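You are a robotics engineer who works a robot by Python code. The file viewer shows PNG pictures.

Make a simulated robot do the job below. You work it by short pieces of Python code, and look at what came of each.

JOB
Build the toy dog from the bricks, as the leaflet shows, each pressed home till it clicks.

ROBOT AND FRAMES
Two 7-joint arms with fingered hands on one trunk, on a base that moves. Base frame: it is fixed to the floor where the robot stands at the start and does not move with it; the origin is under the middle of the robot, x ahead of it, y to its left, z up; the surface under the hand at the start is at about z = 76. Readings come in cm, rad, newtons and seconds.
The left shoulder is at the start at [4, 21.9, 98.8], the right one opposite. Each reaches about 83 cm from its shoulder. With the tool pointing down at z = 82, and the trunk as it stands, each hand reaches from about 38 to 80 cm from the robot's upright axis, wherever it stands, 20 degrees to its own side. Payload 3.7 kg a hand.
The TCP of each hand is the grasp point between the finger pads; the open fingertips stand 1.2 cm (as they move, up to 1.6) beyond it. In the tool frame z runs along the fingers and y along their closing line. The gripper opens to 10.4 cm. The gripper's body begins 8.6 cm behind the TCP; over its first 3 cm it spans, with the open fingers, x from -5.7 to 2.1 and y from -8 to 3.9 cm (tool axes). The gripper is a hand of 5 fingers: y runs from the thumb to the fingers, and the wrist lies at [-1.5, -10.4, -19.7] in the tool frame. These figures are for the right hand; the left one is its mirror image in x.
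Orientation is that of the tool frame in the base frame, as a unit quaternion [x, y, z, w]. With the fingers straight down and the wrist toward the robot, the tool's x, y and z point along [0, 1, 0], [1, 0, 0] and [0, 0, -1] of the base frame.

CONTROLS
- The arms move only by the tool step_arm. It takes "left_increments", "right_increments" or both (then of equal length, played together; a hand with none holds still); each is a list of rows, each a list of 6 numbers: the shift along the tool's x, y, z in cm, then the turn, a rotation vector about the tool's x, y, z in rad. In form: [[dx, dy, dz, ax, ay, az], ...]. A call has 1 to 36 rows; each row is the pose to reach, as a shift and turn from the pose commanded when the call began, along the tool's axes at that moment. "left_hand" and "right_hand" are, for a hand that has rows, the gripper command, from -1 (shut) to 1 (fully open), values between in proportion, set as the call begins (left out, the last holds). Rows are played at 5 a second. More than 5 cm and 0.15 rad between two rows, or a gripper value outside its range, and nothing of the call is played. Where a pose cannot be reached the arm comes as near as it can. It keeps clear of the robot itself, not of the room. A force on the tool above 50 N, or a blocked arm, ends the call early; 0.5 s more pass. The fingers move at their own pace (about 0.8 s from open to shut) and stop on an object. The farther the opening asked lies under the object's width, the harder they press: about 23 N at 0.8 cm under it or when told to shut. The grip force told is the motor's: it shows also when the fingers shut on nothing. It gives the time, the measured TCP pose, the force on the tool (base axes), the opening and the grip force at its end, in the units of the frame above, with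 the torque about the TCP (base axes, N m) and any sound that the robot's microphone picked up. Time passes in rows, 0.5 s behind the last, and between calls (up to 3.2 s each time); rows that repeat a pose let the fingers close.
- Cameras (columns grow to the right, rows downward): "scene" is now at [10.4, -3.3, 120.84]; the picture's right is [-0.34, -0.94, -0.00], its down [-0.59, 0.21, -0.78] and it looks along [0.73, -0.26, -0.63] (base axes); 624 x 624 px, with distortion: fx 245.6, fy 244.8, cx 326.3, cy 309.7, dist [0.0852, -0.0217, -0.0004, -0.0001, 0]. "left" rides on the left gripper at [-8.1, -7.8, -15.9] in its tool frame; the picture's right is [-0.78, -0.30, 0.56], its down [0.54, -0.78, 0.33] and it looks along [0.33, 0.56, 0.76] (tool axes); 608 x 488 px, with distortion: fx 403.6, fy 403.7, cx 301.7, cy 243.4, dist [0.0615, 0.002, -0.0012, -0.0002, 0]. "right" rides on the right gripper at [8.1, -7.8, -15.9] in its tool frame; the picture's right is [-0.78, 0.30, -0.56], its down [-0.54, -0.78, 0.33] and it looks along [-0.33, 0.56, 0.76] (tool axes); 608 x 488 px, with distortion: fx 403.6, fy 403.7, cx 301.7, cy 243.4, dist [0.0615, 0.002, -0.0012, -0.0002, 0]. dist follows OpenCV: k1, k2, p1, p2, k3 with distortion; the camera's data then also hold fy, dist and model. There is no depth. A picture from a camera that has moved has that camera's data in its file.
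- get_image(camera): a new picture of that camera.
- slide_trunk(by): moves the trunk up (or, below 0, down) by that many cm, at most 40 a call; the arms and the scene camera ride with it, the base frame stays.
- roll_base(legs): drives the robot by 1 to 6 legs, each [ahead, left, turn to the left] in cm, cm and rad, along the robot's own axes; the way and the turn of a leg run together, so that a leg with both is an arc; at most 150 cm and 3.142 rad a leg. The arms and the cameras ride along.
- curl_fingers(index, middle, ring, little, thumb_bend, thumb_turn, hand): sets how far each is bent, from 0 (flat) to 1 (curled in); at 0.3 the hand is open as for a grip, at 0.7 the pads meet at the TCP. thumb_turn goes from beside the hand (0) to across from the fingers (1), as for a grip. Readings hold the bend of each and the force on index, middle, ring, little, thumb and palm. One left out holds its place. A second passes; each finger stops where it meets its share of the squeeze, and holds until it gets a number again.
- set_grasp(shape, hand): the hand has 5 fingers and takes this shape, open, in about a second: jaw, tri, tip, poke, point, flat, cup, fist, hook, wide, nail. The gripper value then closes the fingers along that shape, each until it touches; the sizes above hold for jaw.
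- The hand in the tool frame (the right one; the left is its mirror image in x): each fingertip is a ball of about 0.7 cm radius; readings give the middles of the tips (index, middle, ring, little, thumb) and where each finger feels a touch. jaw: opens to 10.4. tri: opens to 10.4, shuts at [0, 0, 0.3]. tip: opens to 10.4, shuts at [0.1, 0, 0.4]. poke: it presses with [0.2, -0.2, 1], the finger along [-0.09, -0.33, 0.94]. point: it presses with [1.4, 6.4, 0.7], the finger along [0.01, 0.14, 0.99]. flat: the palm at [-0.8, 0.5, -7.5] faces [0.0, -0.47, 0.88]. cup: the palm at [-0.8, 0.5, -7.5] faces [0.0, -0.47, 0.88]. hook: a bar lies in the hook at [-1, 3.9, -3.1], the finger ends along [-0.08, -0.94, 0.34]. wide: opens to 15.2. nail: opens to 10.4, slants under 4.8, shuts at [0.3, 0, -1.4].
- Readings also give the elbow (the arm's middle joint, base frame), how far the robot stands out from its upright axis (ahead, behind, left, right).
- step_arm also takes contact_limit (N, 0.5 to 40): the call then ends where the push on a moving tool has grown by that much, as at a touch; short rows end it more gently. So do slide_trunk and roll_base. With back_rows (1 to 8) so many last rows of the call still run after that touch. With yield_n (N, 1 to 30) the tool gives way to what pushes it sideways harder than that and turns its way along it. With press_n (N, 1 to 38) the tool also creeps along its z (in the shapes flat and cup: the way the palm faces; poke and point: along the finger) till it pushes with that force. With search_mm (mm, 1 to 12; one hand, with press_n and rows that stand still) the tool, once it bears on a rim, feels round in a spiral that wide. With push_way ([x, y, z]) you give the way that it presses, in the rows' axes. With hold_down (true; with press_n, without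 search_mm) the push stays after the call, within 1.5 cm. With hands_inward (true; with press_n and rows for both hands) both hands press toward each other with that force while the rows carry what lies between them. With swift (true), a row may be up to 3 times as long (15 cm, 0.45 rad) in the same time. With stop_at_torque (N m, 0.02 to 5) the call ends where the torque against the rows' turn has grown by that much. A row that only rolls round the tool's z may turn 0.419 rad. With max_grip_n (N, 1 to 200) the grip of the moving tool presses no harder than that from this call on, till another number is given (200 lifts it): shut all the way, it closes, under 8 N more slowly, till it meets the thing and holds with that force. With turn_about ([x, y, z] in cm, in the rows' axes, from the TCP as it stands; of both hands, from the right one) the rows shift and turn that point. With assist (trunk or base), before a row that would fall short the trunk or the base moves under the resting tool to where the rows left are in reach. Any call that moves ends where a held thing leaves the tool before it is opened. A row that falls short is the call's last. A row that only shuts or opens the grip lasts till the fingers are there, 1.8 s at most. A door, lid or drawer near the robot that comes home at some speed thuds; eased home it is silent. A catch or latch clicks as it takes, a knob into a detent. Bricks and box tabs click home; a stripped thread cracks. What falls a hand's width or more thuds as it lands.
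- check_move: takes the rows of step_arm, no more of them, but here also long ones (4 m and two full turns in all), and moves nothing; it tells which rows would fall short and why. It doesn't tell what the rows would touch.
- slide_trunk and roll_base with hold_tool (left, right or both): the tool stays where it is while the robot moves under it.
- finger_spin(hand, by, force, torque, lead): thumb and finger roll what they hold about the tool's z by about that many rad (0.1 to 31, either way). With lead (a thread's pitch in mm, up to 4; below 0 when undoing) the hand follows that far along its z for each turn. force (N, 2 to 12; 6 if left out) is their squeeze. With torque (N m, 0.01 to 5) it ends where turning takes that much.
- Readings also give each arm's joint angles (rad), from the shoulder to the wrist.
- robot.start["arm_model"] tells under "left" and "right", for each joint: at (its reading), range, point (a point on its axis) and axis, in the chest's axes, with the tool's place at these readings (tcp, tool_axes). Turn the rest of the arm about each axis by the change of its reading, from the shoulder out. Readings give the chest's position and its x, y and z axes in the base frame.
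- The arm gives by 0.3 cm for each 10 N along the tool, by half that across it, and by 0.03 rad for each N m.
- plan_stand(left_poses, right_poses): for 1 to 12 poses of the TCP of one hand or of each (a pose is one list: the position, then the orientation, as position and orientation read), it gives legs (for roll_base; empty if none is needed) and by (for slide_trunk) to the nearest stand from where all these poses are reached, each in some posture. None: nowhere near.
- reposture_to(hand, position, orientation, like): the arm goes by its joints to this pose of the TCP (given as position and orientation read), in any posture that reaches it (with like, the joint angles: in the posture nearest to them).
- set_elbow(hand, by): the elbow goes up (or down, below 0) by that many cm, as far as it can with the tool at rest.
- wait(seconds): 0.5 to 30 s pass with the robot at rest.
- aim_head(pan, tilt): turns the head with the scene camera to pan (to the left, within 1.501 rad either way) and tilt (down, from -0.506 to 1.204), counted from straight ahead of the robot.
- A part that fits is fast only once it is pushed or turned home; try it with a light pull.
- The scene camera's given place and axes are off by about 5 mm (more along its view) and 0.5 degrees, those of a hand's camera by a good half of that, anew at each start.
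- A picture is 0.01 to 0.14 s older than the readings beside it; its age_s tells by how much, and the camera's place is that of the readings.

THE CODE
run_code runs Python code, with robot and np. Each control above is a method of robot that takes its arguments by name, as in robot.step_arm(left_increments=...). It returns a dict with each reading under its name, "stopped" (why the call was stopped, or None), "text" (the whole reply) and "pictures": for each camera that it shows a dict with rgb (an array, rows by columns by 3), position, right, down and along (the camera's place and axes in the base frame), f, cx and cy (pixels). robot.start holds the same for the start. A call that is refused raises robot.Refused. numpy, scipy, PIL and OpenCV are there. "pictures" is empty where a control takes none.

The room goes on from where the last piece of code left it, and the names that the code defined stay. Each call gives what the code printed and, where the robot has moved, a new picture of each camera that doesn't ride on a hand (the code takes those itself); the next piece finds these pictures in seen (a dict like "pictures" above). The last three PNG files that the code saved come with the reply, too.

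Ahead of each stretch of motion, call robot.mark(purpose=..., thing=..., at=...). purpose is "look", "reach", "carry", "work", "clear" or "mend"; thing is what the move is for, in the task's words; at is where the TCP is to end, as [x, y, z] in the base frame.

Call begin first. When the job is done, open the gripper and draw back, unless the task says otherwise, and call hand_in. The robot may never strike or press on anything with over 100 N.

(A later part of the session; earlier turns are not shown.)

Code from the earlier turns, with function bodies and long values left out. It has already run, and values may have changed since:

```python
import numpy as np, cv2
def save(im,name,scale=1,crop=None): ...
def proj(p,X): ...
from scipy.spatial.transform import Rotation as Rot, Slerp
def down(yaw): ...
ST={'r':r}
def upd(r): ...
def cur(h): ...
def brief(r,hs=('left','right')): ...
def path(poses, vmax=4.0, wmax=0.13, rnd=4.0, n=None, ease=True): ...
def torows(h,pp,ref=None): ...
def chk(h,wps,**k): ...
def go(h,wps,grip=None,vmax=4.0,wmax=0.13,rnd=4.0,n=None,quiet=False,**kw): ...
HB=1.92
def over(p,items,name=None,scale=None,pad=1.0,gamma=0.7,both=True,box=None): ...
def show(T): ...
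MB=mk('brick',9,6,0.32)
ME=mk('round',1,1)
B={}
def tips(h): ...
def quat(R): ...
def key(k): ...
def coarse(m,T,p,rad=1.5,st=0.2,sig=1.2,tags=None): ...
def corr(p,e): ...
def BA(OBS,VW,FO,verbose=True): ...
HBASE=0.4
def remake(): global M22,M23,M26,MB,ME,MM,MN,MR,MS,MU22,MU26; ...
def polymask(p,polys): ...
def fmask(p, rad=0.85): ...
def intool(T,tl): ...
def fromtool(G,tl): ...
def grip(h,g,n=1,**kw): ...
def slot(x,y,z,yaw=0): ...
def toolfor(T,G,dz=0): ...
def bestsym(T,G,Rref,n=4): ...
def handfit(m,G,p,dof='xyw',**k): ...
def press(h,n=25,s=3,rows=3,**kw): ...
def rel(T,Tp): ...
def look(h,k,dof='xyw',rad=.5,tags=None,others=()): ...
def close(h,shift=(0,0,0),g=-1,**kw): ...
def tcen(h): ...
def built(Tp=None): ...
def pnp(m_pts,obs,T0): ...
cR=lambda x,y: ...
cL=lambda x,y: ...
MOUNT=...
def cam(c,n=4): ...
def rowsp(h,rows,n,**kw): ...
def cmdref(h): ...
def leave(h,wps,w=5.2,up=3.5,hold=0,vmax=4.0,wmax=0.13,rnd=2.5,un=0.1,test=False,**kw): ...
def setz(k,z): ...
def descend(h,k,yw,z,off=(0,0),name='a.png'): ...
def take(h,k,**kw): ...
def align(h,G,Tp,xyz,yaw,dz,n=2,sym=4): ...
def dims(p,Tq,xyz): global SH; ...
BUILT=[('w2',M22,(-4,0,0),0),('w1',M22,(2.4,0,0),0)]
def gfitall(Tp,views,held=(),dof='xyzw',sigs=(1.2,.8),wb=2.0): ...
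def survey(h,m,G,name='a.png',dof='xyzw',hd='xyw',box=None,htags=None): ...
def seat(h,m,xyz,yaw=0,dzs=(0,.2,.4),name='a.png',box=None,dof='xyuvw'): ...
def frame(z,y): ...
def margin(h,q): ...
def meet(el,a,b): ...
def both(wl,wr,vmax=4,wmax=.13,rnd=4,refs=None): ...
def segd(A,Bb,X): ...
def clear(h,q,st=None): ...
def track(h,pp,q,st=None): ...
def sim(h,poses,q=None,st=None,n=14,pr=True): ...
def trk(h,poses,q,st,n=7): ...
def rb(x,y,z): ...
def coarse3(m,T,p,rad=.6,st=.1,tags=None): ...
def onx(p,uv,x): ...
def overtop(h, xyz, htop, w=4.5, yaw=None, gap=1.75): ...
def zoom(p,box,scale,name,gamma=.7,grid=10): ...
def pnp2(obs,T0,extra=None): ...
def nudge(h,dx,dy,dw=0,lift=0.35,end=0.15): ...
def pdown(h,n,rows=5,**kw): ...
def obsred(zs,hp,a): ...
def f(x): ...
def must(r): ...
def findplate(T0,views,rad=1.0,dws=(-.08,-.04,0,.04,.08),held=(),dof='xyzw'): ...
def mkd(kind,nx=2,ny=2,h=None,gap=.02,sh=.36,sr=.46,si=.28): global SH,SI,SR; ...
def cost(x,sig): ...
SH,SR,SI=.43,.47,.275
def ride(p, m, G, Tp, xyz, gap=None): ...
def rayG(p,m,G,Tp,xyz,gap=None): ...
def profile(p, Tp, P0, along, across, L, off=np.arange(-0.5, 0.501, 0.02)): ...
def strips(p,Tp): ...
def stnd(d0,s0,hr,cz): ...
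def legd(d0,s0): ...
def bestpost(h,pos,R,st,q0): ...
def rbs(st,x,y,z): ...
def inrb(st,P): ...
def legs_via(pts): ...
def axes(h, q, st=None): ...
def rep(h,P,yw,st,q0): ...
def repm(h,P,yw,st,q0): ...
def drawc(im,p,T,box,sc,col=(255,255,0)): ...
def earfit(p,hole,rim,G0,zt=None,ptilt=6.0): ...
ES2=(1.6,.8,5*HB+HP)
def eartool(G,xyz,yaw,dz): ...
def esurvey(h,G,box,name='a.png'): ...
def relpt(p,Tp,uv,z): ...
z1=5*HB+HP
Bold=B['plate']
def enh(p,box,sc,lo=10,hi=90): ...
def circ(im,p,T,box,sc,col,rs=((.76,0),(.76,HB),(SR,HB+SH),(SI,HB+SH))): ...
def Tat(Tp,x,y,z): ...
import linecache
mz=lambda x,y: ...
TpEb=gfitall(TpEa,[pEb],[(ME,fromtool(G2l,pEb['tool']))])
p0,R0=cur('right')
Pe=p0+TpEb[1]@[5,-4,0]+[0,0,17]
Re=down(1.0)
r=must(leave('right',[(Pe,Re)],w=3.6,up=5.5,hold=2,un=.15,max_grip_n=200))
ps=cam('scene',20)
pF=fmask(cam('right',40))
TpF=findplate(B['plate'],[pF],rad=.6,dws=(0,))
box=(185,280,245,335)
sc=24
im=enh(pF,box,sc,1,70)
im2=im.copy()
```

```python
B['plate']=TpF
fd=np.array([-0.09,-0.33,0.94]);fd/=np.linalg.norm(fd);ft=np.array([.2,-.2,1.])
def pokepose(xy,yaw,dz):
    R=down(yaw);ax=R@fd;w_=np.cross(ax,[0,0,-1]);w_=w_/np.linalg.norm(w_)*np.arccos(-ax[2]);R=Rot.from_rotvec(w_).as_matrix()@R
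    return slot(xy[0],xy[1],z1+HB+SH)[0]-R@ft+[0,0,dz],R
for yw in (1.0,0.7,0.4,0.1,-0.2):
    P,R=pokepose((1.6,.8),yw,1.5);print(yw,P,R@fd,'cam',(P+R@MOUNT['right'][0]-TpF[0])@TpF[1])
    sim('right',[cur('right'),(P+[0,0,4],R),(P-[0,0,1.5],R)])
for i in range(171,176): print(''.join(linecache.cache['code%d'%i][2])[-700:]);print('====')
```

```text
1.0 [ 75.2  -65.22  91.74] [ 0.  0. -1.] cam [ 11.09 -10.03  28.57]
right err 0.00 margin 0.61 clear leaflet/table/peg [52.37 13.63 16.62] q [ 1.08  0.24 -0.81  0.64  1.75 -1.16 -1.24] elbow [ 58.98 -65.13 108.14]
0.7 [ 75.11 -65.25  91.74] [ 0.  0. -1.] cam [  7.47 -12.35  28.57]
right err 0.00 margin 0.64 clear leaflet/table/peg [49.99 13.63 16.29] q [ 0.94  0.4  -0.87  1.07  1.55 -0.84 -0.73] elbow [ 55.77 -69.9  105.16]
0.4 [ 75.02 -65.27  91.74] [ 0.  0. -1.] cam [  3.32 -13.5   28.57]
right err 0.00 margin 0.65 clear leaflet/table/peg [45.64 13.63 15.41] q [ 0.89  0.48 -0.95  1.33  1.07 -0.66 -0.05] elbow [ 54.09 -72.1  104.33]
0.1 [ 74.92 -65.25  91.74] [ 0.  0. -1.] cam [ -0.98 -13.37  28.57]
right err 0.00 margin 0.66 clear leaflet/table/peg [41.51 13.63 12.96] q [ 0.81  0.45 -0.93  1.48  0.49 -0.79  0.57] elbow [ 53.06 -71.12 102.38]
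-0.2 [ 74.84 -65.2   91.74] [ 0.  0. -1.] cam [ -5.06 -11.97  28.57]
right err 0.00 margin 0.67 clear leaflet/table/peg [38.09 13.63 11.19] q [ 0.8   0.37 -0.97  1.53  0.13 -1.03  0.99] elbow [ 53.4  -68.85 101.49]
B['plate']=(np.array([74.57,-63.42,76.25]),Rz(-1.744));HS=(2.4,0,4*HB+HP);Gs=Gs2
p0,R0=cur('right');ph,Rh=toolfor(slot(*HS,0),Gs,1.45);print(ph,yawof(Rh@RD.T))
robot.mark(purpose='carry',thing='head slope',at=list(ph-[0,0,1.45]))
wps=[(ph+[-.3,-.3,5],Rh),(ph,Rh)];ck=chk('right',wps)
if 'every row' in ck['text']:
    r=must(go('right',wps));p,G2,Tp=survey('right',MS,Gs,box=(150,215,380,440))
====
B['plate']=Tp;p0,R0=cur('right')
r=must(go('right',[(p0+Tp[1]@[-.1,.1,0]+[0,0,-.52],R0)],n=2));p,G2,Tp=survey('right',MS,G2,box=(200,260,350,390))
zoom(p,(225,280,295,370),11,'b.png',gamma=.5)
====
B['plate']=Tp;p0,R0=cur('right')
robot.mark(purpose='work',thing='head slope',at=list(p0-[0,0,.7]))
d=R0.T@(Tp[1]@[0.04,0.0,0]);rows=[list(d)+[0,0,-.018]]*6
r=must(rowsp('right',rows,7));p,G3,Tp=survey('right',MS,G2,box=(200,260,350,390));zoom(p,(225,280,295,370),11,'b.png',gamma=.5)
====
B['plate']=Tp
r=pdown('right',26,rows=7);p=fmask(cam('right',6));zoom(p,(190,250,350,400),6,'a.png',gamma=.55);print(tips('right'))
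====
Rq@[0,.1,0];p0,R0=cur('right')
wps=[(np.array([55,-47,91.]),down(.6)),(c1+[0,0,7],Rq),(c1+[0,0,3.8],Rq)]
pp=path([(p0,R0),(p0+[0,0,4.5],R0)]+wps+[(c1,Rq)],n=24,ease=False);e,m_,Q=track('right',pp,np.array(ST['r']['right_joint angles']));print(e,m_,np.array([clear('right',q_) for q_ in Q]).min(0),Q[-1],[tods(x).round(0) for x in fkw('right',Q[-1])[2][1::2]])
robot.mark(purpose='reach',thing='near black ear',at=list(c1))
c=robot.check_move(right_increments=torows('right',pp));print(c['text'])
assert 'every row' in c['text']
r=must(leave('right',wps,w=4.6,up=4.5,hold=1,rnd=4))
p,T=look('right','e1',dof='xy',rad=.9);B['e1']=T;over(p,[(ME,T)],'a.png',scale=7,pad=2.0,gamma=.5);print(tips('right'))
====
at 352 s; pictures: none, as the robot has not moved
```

```python
P,R=pokepose((1.6,.8),0.45,1.3)
robot.mark(purpose='mend',thing='second black ear',at=[float(x) for x in P-[0,0,1.3]])
r=must(upd(robot.set_grasp(shape='poke',hand='right')));brief(r,['right']);tp=np.array(tips('right'));print(tp,(tp@R.T+P-TpF[0])@TpF[1]-[0,0,HBASE])
wps=[(P+[0,0,4],R),(P,R)];ck=chk('right',wps)
W=(tp@R.T+P-TpF[0])@TpF[1]-[0,0,HBASE]
assert 'every row' in ck['text'] and W[:,2].min()>14.2
r=must(go('right',wps,vmax=3.5));print(tips('right'))
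pG=cam('right',20);TpG=findplate(TpF,[fmask(pG)],rad=.6,dws=(0,));print(show(TpG))
tp=np.array(tips('right'));Wt=tp@pG['tool'][1].T+pG['tool'][0];print((Wt-TpG[0])@TpG[1]-[0,0,HBASE]);print(proj(pG,Wt))
o=over(pG,[(MB,TpG)]+built(TpG),'a.png',scale=5,box=(170,220,350,420),gamma=.5)
```

```text
t 353.9 stopped: None
  right [ 70.34 -69.02 105.51] q [0.282, 0.959, -0.002, 0.001] F [1.2, -1.0, 0.4] w 0.04 gf 0.0 ff [0.0, 0.0, 0.1, 0.1, 0.0, 0.1]
     J [1.351, 0.449, -0.97, 1.134, 1.562, -1.419, -0.674] elbow [38.56, -84.72, 116.03]
[[ 0.18  0.29  0.36]
 [-0.95 -0.37 -4.48]
 [-2.61 -0.73 -5.27]
 [-3.75 -0.9  -5.7 ]
 [ 1.03  0.1  -3.72]] [[ 1.52  1.05 14.65]
 [ 4.07  0.2  18.88]
 [ 5.8   0.76 19.35]
 [ 6.91  1.22 19.6 ]
 [ 2.04 -0.47 18.5 ]]
8 rows: every row is in reach
right fingertips at the last pose, as now bent (base frame): [[75.3, -64.9, 91.3], [73.9, -67.2, 95.5], [74.2, -69.0, 96.1], [74.4, -70.3, 96.4], [73.6, -65.1, 95.2]]
t 356.0 stopped: None
  right [ 74.91 -65.43  91.64] q [0.525, 0.833, 0.166, 0.047] F [-0.2, 0.3, 0.5] w 0.04 gf 0.1 ff [0.1, 0.0, 0.0, 0.1, 0.0, 0.0]
     J [0.942, 0.489, -0.974, 1.319, 1.178, -0.693, -0.131] elbow [33.45, -84.44, 105.48]
  + right joints allow a turn about the tool's z of : [2.618, -1.047]
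[[ 0.39 -0.18  0.19]
 [-0.91 -0.36 -4.73]
 [-2.57 -0.72 -5.52]
 [-3.73 -0.82 -6.21]
 [ 0.59 -0.33 -4.13]]
[ 74.44 -63.17  76.37] yaw -1.755 tilt [0. 0.]
[[ 1.87  0.54 14.67]
 [ 4.33  0.16 19.11]
 [ 6.06  0.72 19.58]
 [ 7.22  1.19 20.08]
 [ 2.96 -0.59 18.7 ]]
[[284.5  324.58]
 [379.   322.7 ]
 [424.64 349.08]
 [461.51 364.  ]
 [339.37 305.95]]
a.png box 170 220 350 420 scale 5
at 356 s; pictures: scene, a.png
```

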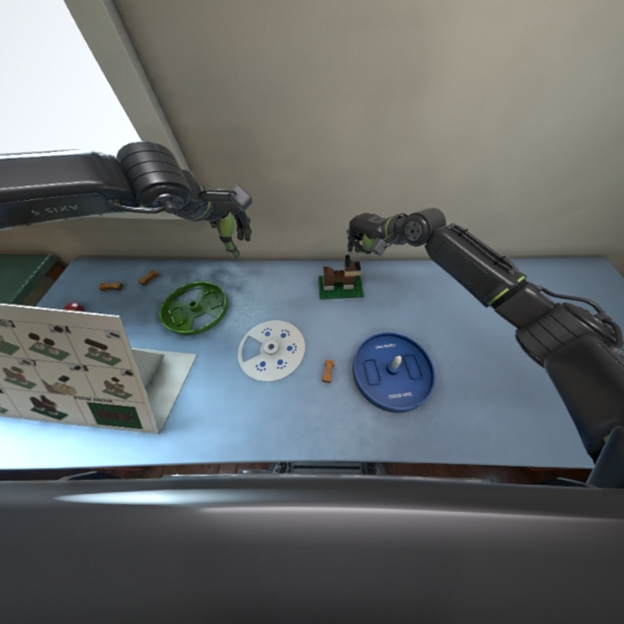

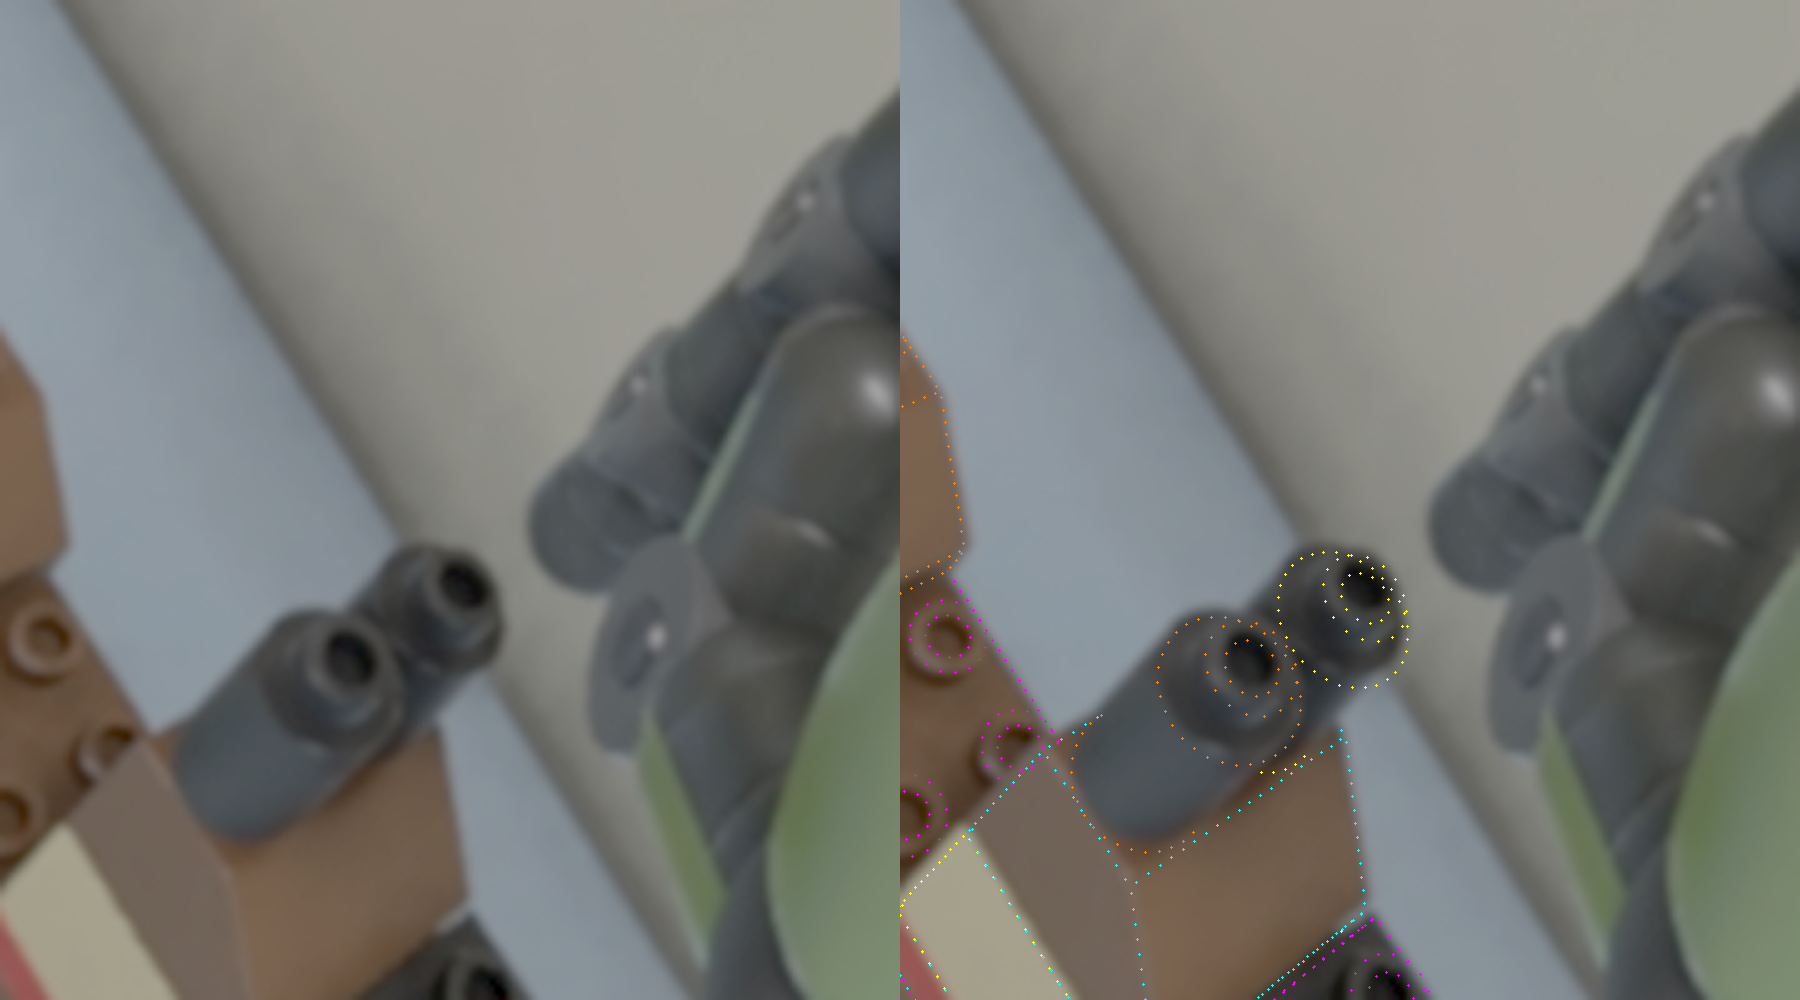

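```python
box=(225,300,310,370);sc=16
im=enh(pG,box,sc,1,110)
cN=np.array([.26,.03,.34]);Wn=pG['tool'][0]+pG['tool'][1]@cN;hn=(TpG[1].T@(Wn-TpG[0]))-[0,0,HBASE];print('nominal',hn)
def ball(im,p,W,r_,col):
    v=W-p['position'];v/=np.linalg.norm(v);e1=np.cross(v,[0,0,1]);e1/=np.linalg.norm(e1);e2=np.cross(v,e1);k=np.arange(48)*np.pi/24
    for u in proj(p,W+r_*(np.outer(np.cos(k),e1)+np.outer(np.sin(k),e2))): cv2.circle(im,(int((u[0]-box[0]+.5)*sc-.5),int((u[1]-box[1]+.5)*sc-.5)),2,col,-1)
ball(im,pG,Wn,.7,(255,0,0))
for y_,c_ in((-.8,(255,255,0)),(.8,(255,255,0))): circ(im,pG,Tat(TpG,1.6,y_,z1),box,sc,c_,rs=((SI,HB+SH),))
save(im,'a.png')
```

```text
nominal [ 1.82  0.81 14.59]
at 356 s; pictures: a.png
```

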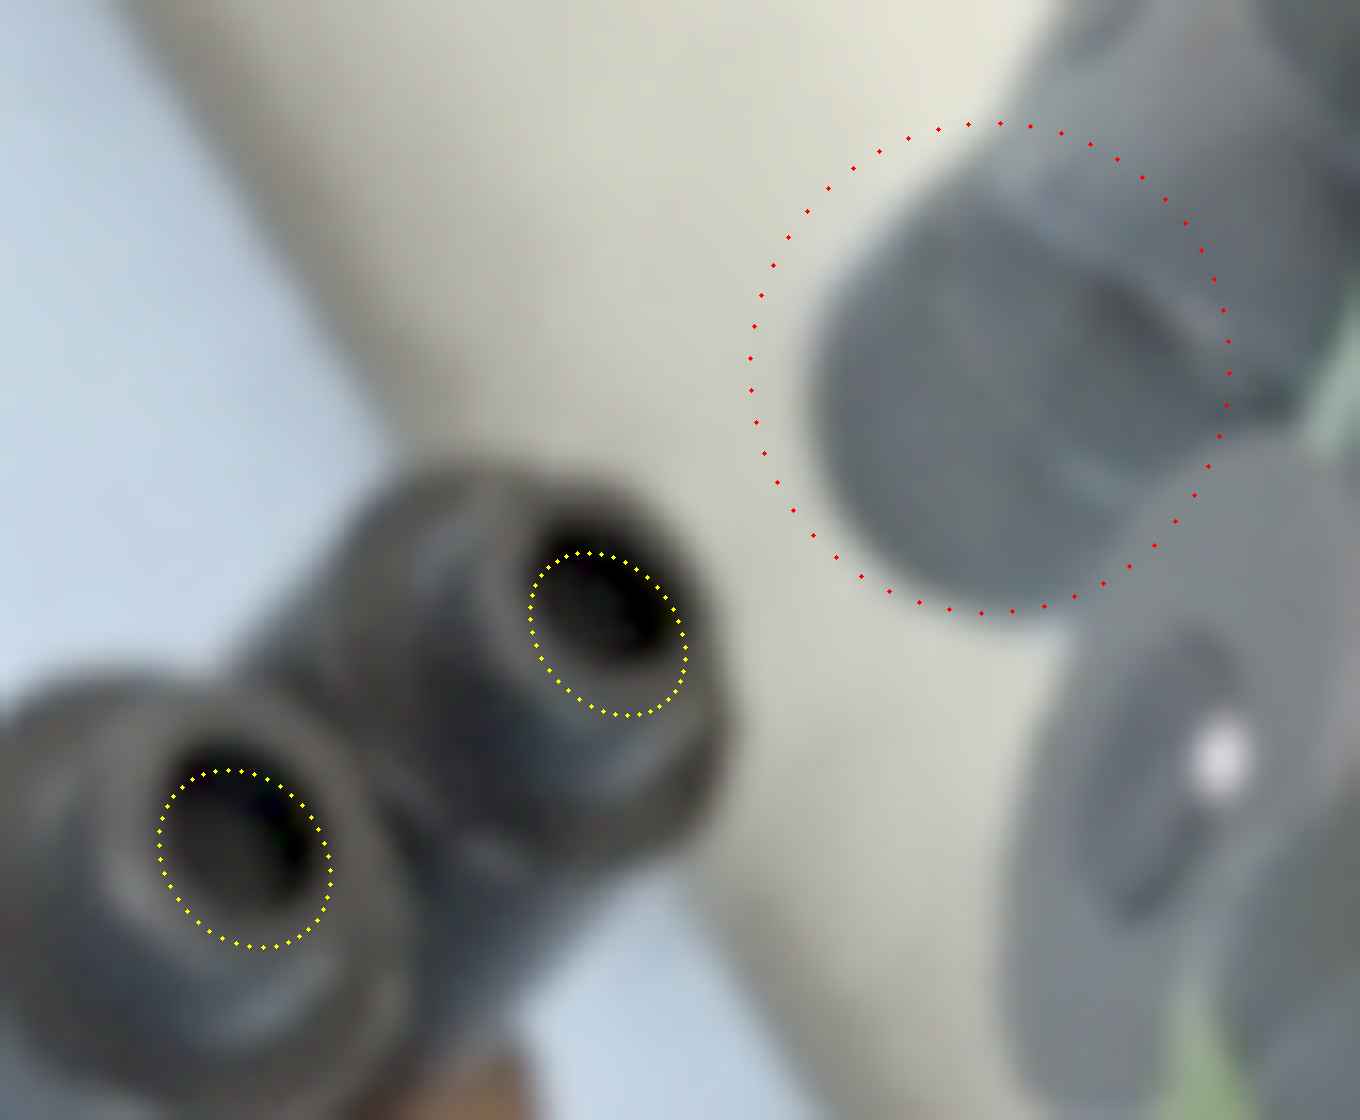

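```python
e1=relpt(pG,TpG,mz(238,828),z1+HB+SH);e2=relpt(pG,TpG,mz(600,590),z1+HB+SH);print(e1,e2)
for zz in (14.45,14.6,14.75): print(zz,relpt(pG,TpG,mz(1010,410),zz)-e2)
tipG=relpt(pG,TpG,mz(1010,410),14.6);off=(tipG-e2)[:2];off[1]=(off[1]+(hn[1]-e2[1]))/2;print('off',off)
p0,R0=cur('right');d=TpG[1]@[-off[0],-off[1],0]
pp=[(p0+d*.7+[0,0,-.35],R0),(p0+d+[0,0,-.75],R0),(p0+d+[0,0,-1.0],R0)]
r=must(upd(robot.step_arm(right_increments=torows('right',pp),contact_limit=2.)));brief(r,['right'])
pH=cam('right',20);TpH=findplate(TpG,[fmask(pH)],rad=.4,dws=(0,));print(show(TpH))
im=enh(pH,box,sc,1,110);Wn=pH['tool'][0]+pH['tool'][1]@cN;hn=(TpH[1].T@(Wn-TpH[0]))-[0,0,HBASE];print('nominal',hn);save(im,'a.png')
```

```text
[ 1.51 -0.76 12.99] [ 1.47  0.87 12.99]
14.45 [0.47 0.03 1.86]
14.6 [ 0.49 -0.12  2.01]
14.75 [ 0.51 -0.27  2.16]
off [ 0.49 -0.09]
t 357.8 stopped: None
  right [ 75.05 -64.88  90.71] q [0.525, 0.833, 0.165, 0.048] F [0.0, 0.1, 0.0] w 0.04 gf 0.0 ff [0.0, 0.0, 0.0, 0.0, 0.0, 0.0]
     J [0.932, 0.469, -0.979, 1.297, 1.169, -0.674, -0.14] elbow [33.82, -83.77, 104.88]
  + right joints allow a turn about the tool's z of : [2.443, -1.047]
[ 74.45 -63.1   76.35] yaw -1.753 tilt [0. 0.]
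nominal [ 1.32  0.85 13.67]
at 358 s; pictures: scene, a.png
```

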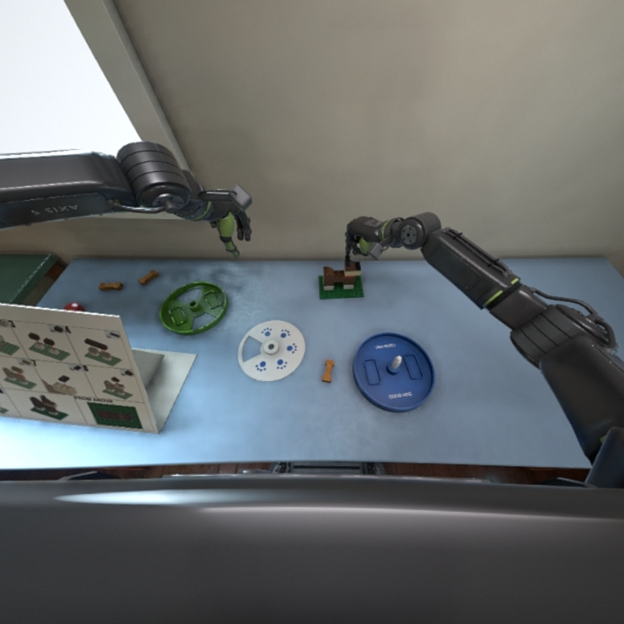

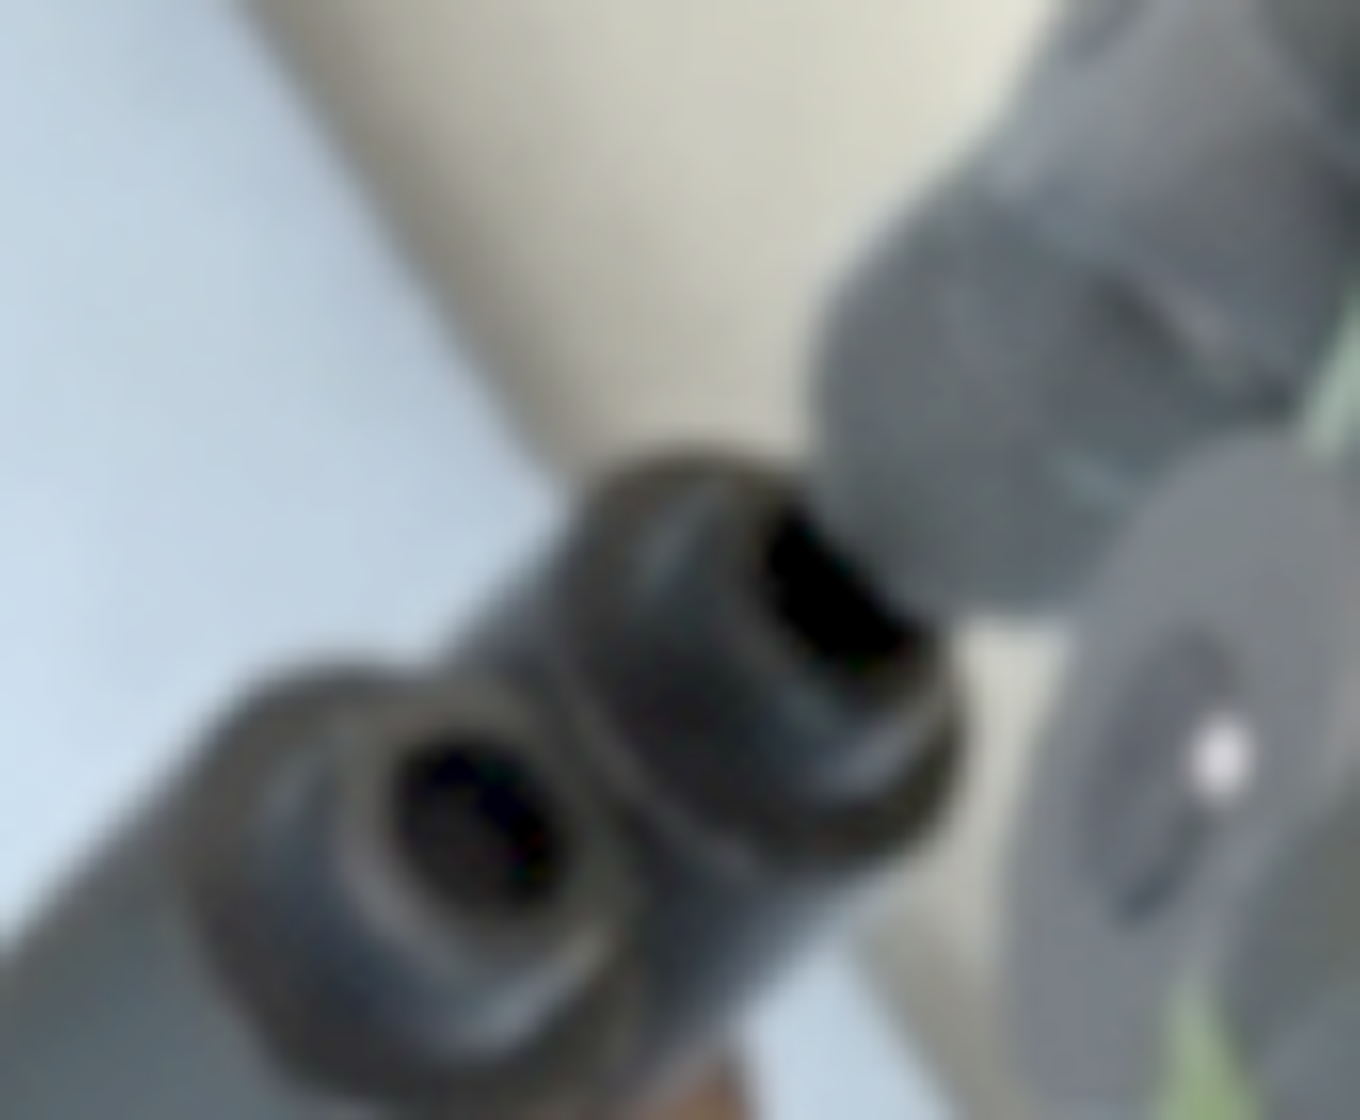

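```python
r=pdown('right',13,rows=8);print(tips('right'))
pI=cam('right',20);im=enh(pI,box,sc,1,110);save(im,'a.png')
```

```text
t 359.7 stopped: None
  right [ 75.36 -64.9   89.93] q [0.524, 0.832, 0.174, 0.053] F [-2.2, -0.8, 14.2] w 0.04 gf 0.1 ff [13.7, 0.1, 0.0, 0.0, 0.0, 0.0]
     J [0.916, 0.457, -0.976, 1.265, 1.189, -0.641, -0.183] elbow [33.65, -83.37, 104.76]
  + left_mean force : [0.23, 0.03, -0.06]
  + right_mean force : [-0.74, -0.46, 8.72]
  + right_touch : [[0.2, -0.3, 0.57], None, None, None, None]
  + right joints allow a turn about the tool's z of : [2.443, -1.047]
  + heard : click
[[ 0.34 -0.18  0.21]
 [-0.91 -0.36 -4.73]
 [-2.57 -0.72 -5.52]
 [-3.73 -0.82 -6.21]
 [ 0.59 -0.33 -4.13]]
at 360 s; pictures: scene, a.png
```

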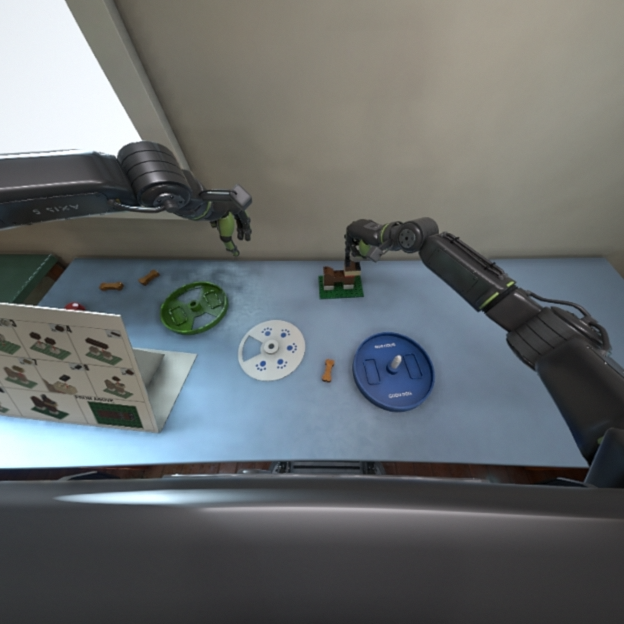

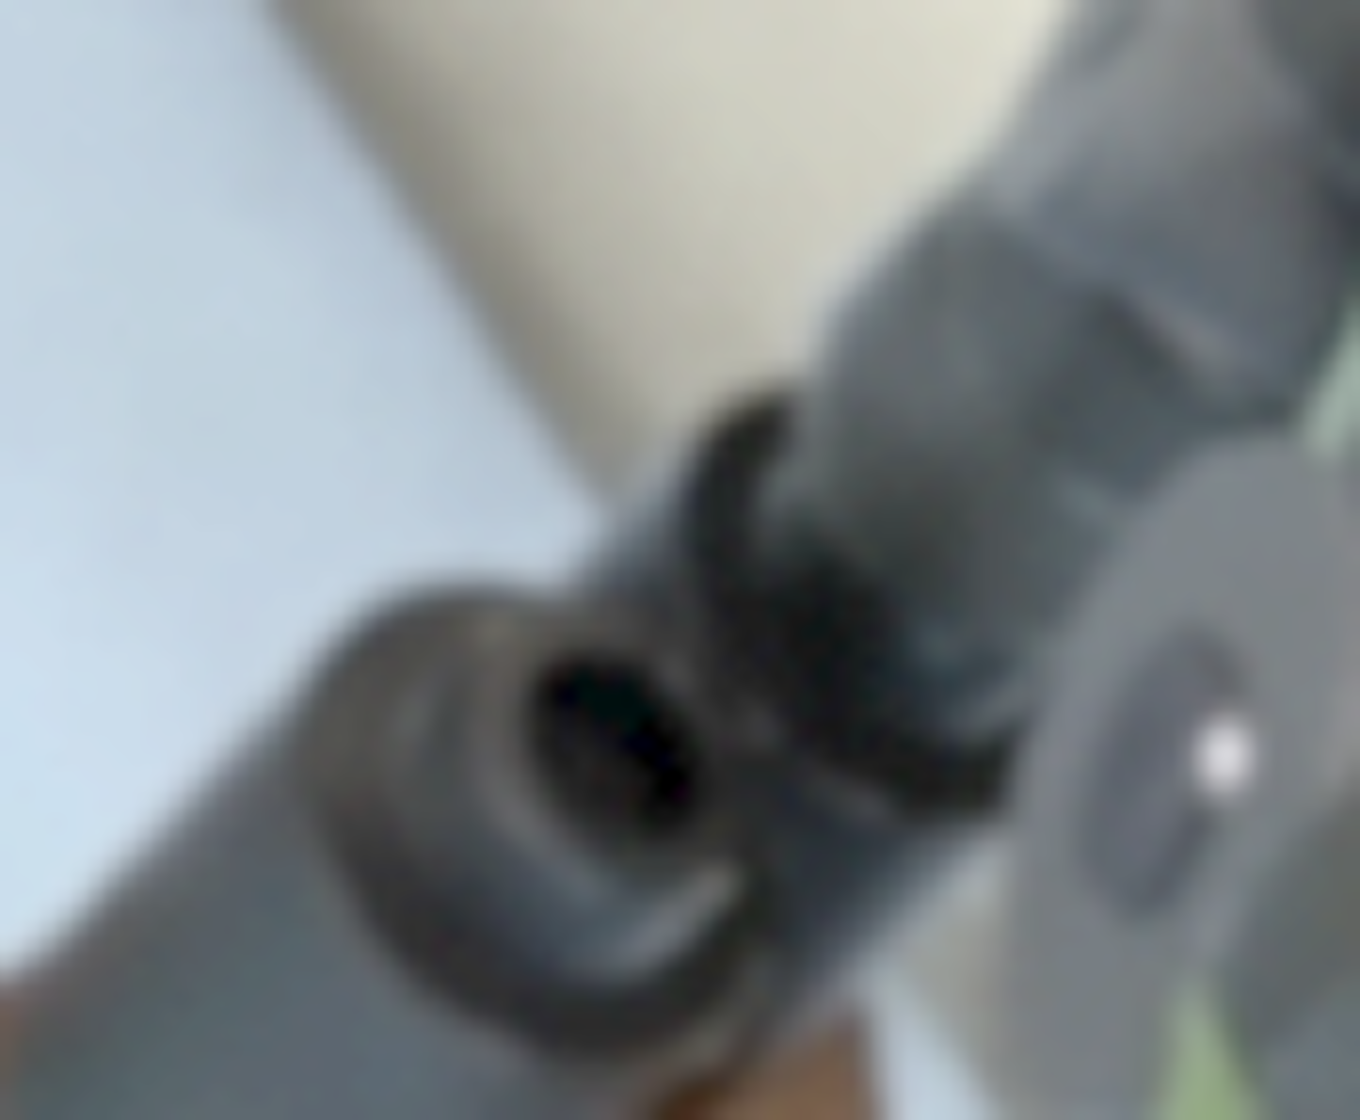

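```python
p0,R0=cur('right');Re=down(0.8);Pe=np.array([68.5,-68.5,105.])
robot.mark(purpose='clear',thing='toy dog',at=[float(x) for x in Pe])
pp=[(p0+[0,0,1.5],R0),(p0+[0,0,3.6],R0)]+path([(p0+[0,0,3.6],R0),(p0+[0,0,7],R0),(Pe,Re)],ease=True,rnd=2.5)
e,m_,Q=track('right',pp,np.array(ST['r']['right_joint angles']));print(e,m_,np.array([clear('right',q_) for q_ in Q]).min(0))
rows=torows('right',pp);ck=robot.check_move(right_increments=rows);print(len(rows),ck['text']);assert 'every row' in ck['text']
r=upd(robot.step_arm(right_increments=rows));brief(r,['right']);must(r)
pJ=fmask(cam('right',30));save((((pJ['rgb']/255.)**.6)*255).astype(np.uint8),'a.png')
```

```text
3.97413952700118e-05 0.6764681459174611 [46.13 14.74 16.24]
9 every row is in reach
right fingertips at the last pose, as now bent (base frame): [[68.2, -68.4, 103.8], [69.0, -69.3, 108.7], [69.9, -70.6, 109.5], [70.6, -71.6, 110.2], [67.9, -68.2, 108.1]]
t 361.9 stopped: None
  right [ 68.58 -68.46 103.96] q [0.375, 0.927, -0.004, -0.006] F [-0.1, -0.2, -0.8] w 0.04 gf 0.1 ff [0.0, 0.0, 0.1, 0.0, 0.0, 0.1]
     J [1.281, 0.538, -0.983, 1.367, 1.447, -1.339, -0.36] elbow [36.31, -86.7, 114.54]
  + right joints allow a turn about the tool's z of : [2.967, -1.047]
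at 362 s; pictures: scene, a.png
```

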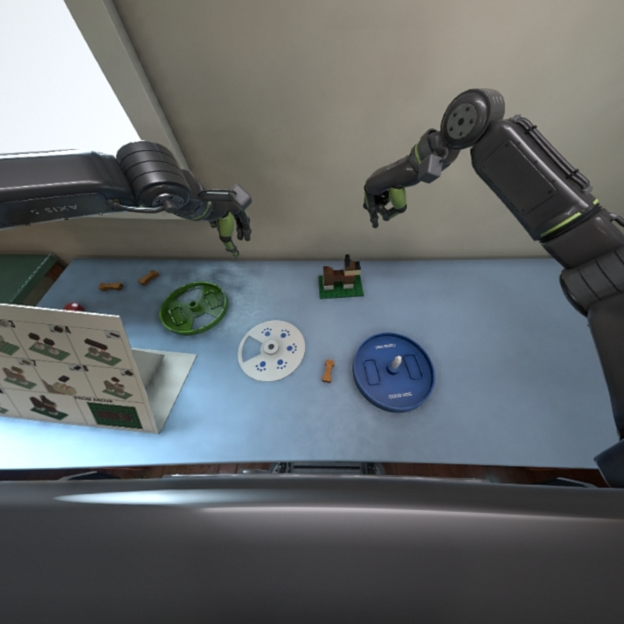

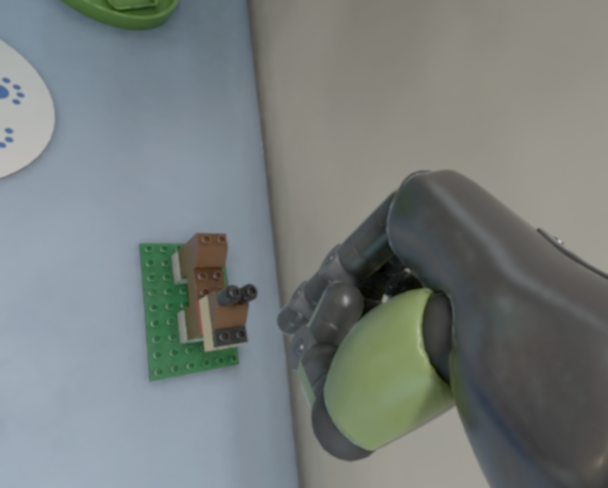

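```python
TpJ=findplate(TpH,[pJ],rad=.6,dws=(0,));print(show(TpJ))
o=over(pJ,[(MB,TpJ)]+built(TpJ),'a.png',scale=6,box=(130,225,270,390),gamma=.5)
r=upd(robot.set_grasp(shape='jaw',hand='right'));brief(r)
ps=cam('scene',30);zoom(ps,(0,295,170,440),9,'b.png',gamma=.8)
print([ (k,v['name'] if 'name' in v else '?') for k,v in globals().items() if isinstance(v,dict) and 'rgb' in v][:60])
```

```text
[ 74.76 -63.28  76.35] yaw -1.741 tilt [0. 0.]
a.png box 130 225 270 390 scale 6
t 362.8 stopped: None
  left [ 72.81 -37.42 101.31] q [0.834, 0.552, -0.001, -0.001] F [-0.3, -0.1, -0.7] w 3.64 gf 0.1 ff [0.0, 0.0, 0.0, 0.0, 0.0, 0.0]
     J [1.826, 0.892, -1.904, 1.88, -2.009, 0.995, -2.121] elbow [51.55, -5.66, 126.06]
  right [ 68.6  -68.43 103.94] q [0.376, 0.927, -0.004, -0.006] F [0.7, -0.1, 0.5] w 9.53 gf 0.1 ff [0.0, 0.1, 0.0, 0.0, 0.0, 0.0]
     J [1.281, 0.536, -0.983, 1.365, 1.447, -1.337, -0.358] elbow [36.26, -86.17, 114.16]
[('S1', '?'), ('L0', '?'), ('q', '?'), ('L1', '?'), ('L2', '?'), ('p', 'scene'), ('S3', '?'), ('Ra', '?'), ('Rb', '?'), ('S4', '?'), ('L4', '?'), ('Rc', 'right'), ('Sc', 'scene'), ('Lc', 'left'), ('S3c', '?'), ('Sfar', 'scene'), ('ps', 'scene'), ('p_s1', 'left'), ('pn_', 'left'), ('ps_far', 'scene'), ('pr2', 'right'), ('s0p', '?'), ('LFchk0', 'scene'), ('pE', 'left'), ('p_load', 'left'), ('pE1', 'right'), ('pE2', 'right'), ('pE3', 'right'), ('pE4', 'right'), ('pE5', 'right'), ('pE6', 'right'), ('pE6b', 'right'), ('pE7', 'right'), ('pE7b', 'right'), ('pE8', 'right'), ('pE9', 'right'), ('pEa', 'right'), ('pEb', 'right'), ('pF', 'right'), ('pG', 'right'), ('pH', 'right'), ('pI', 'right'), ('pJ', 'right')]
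at 366 s; pictures: scene, a.png, b.png
```

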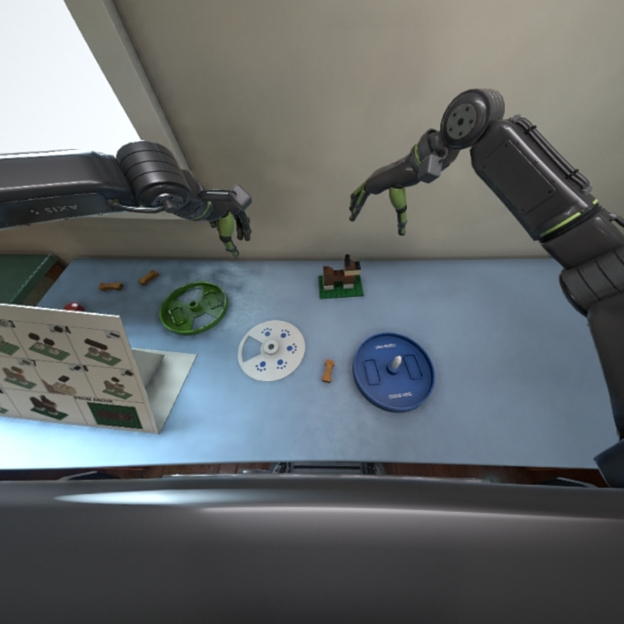

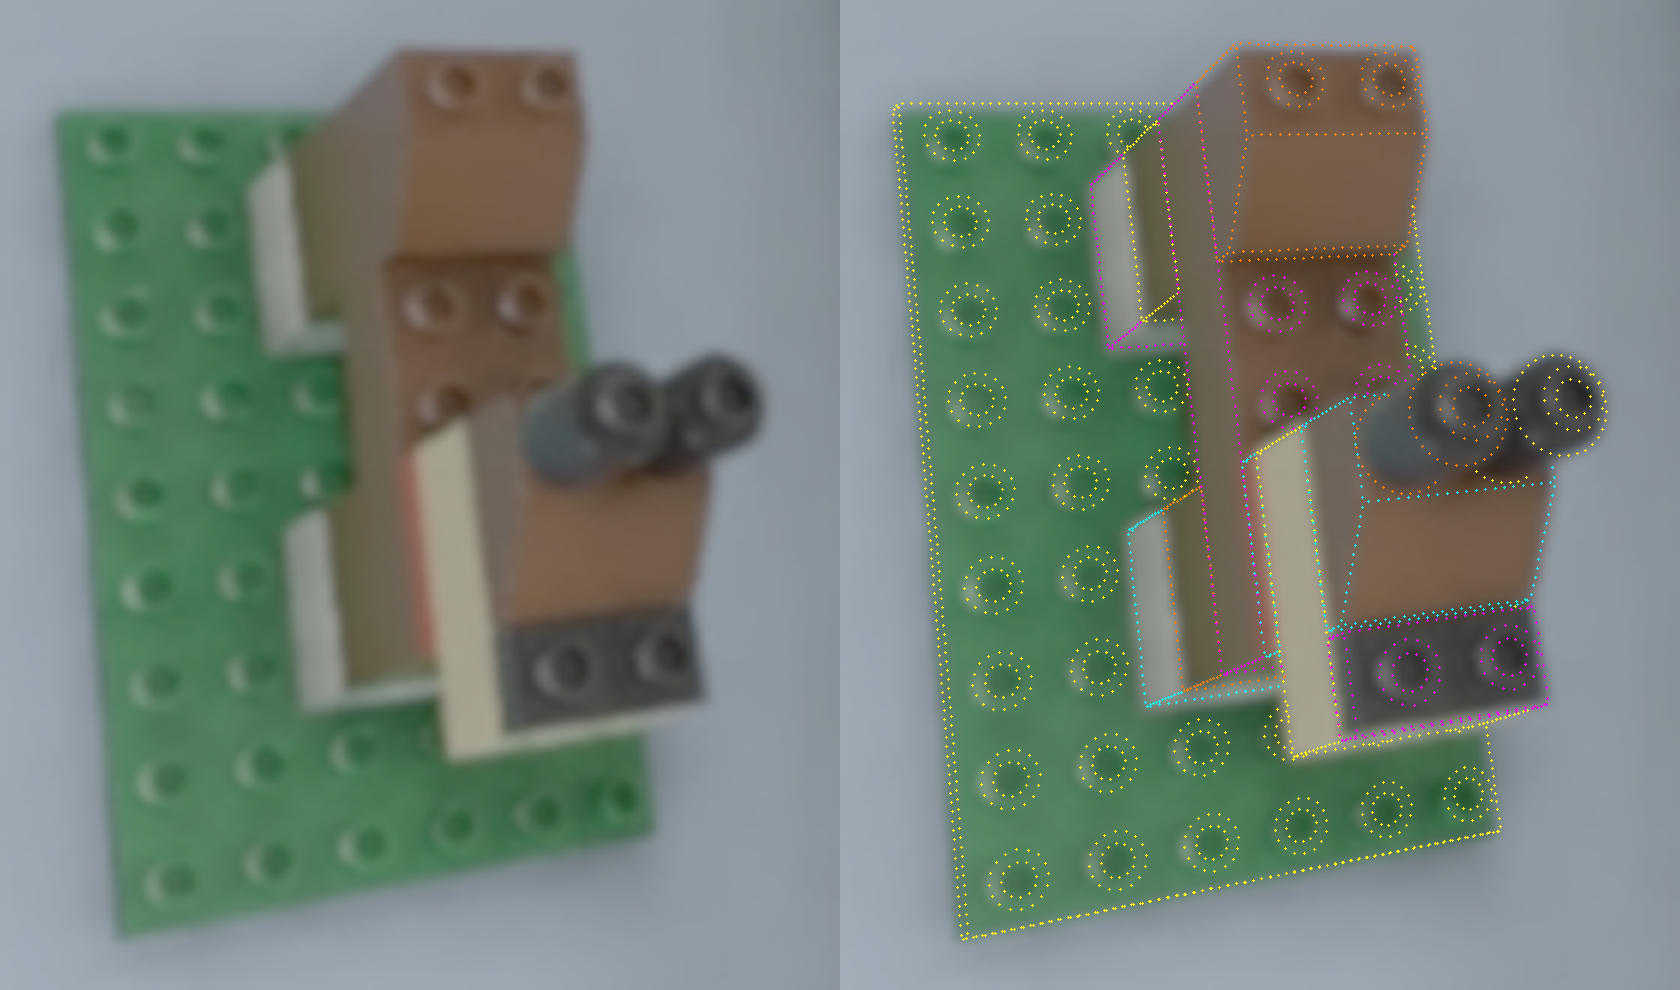

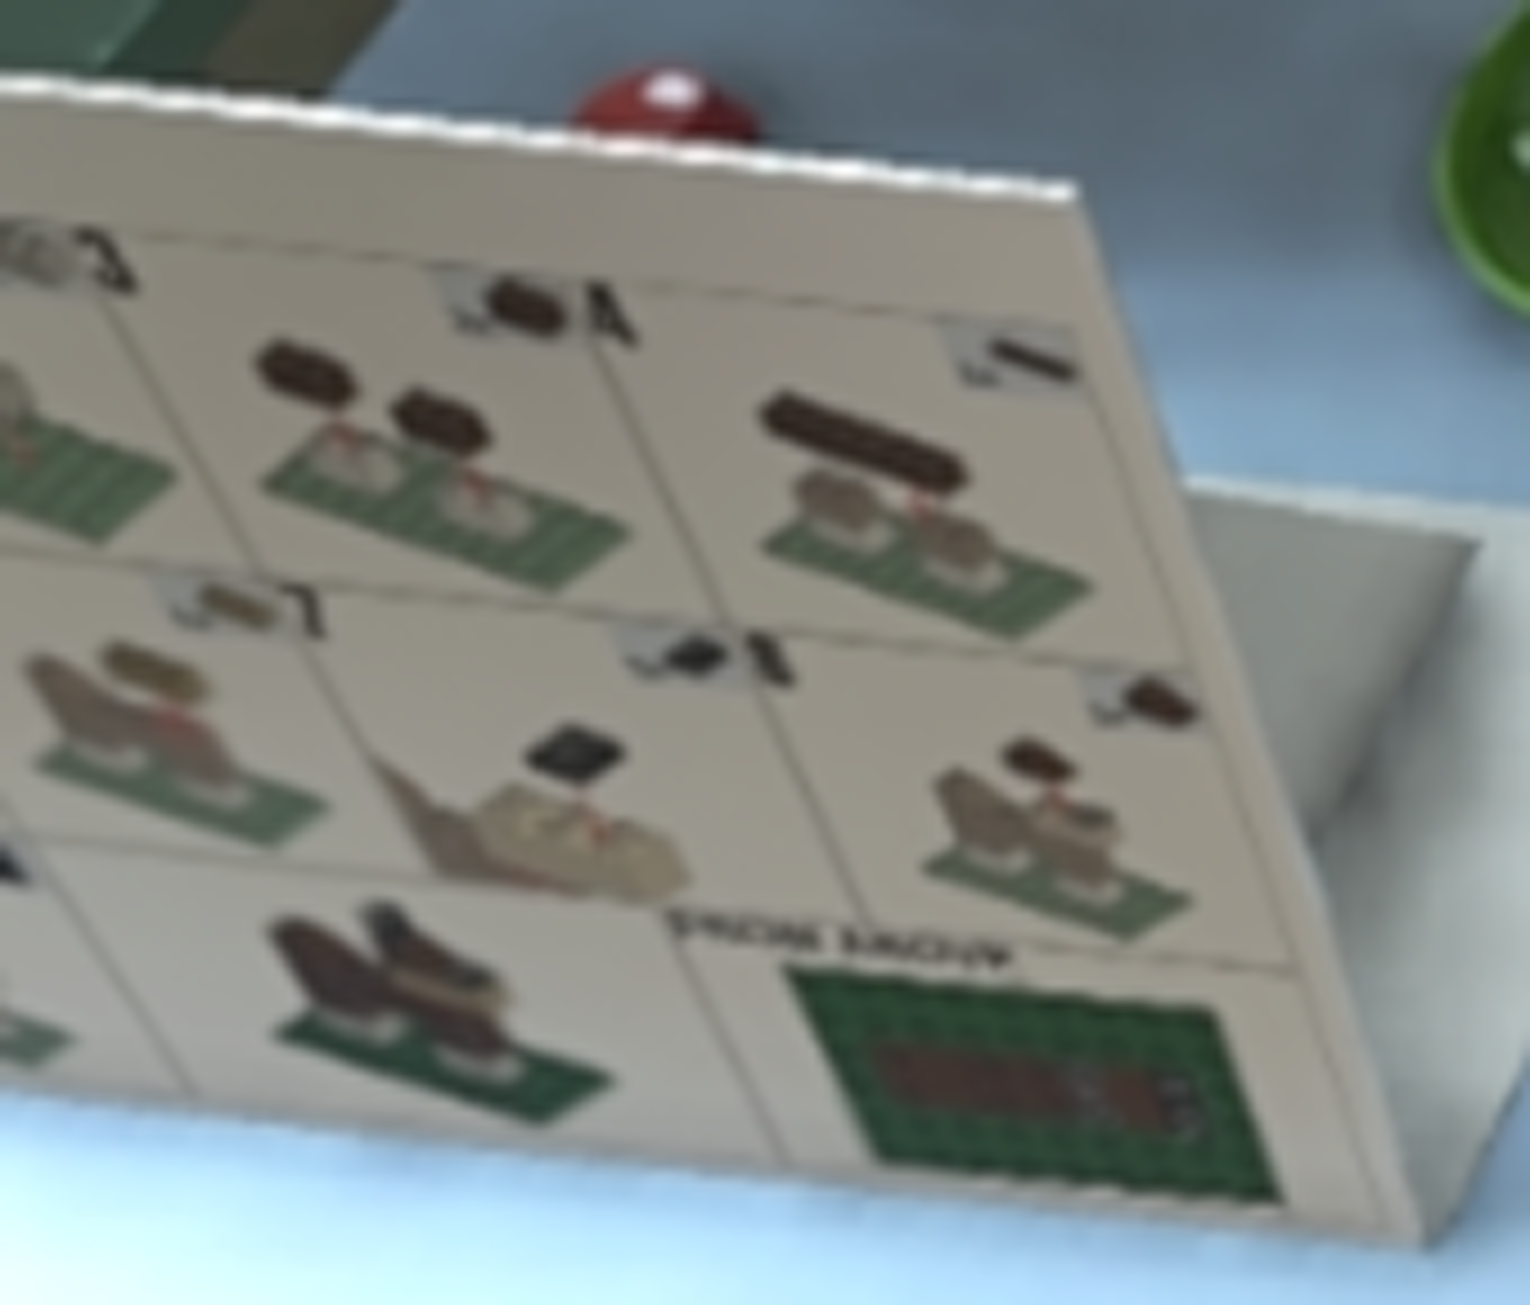

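Request:
hand_in()

```text
Handed in.
```

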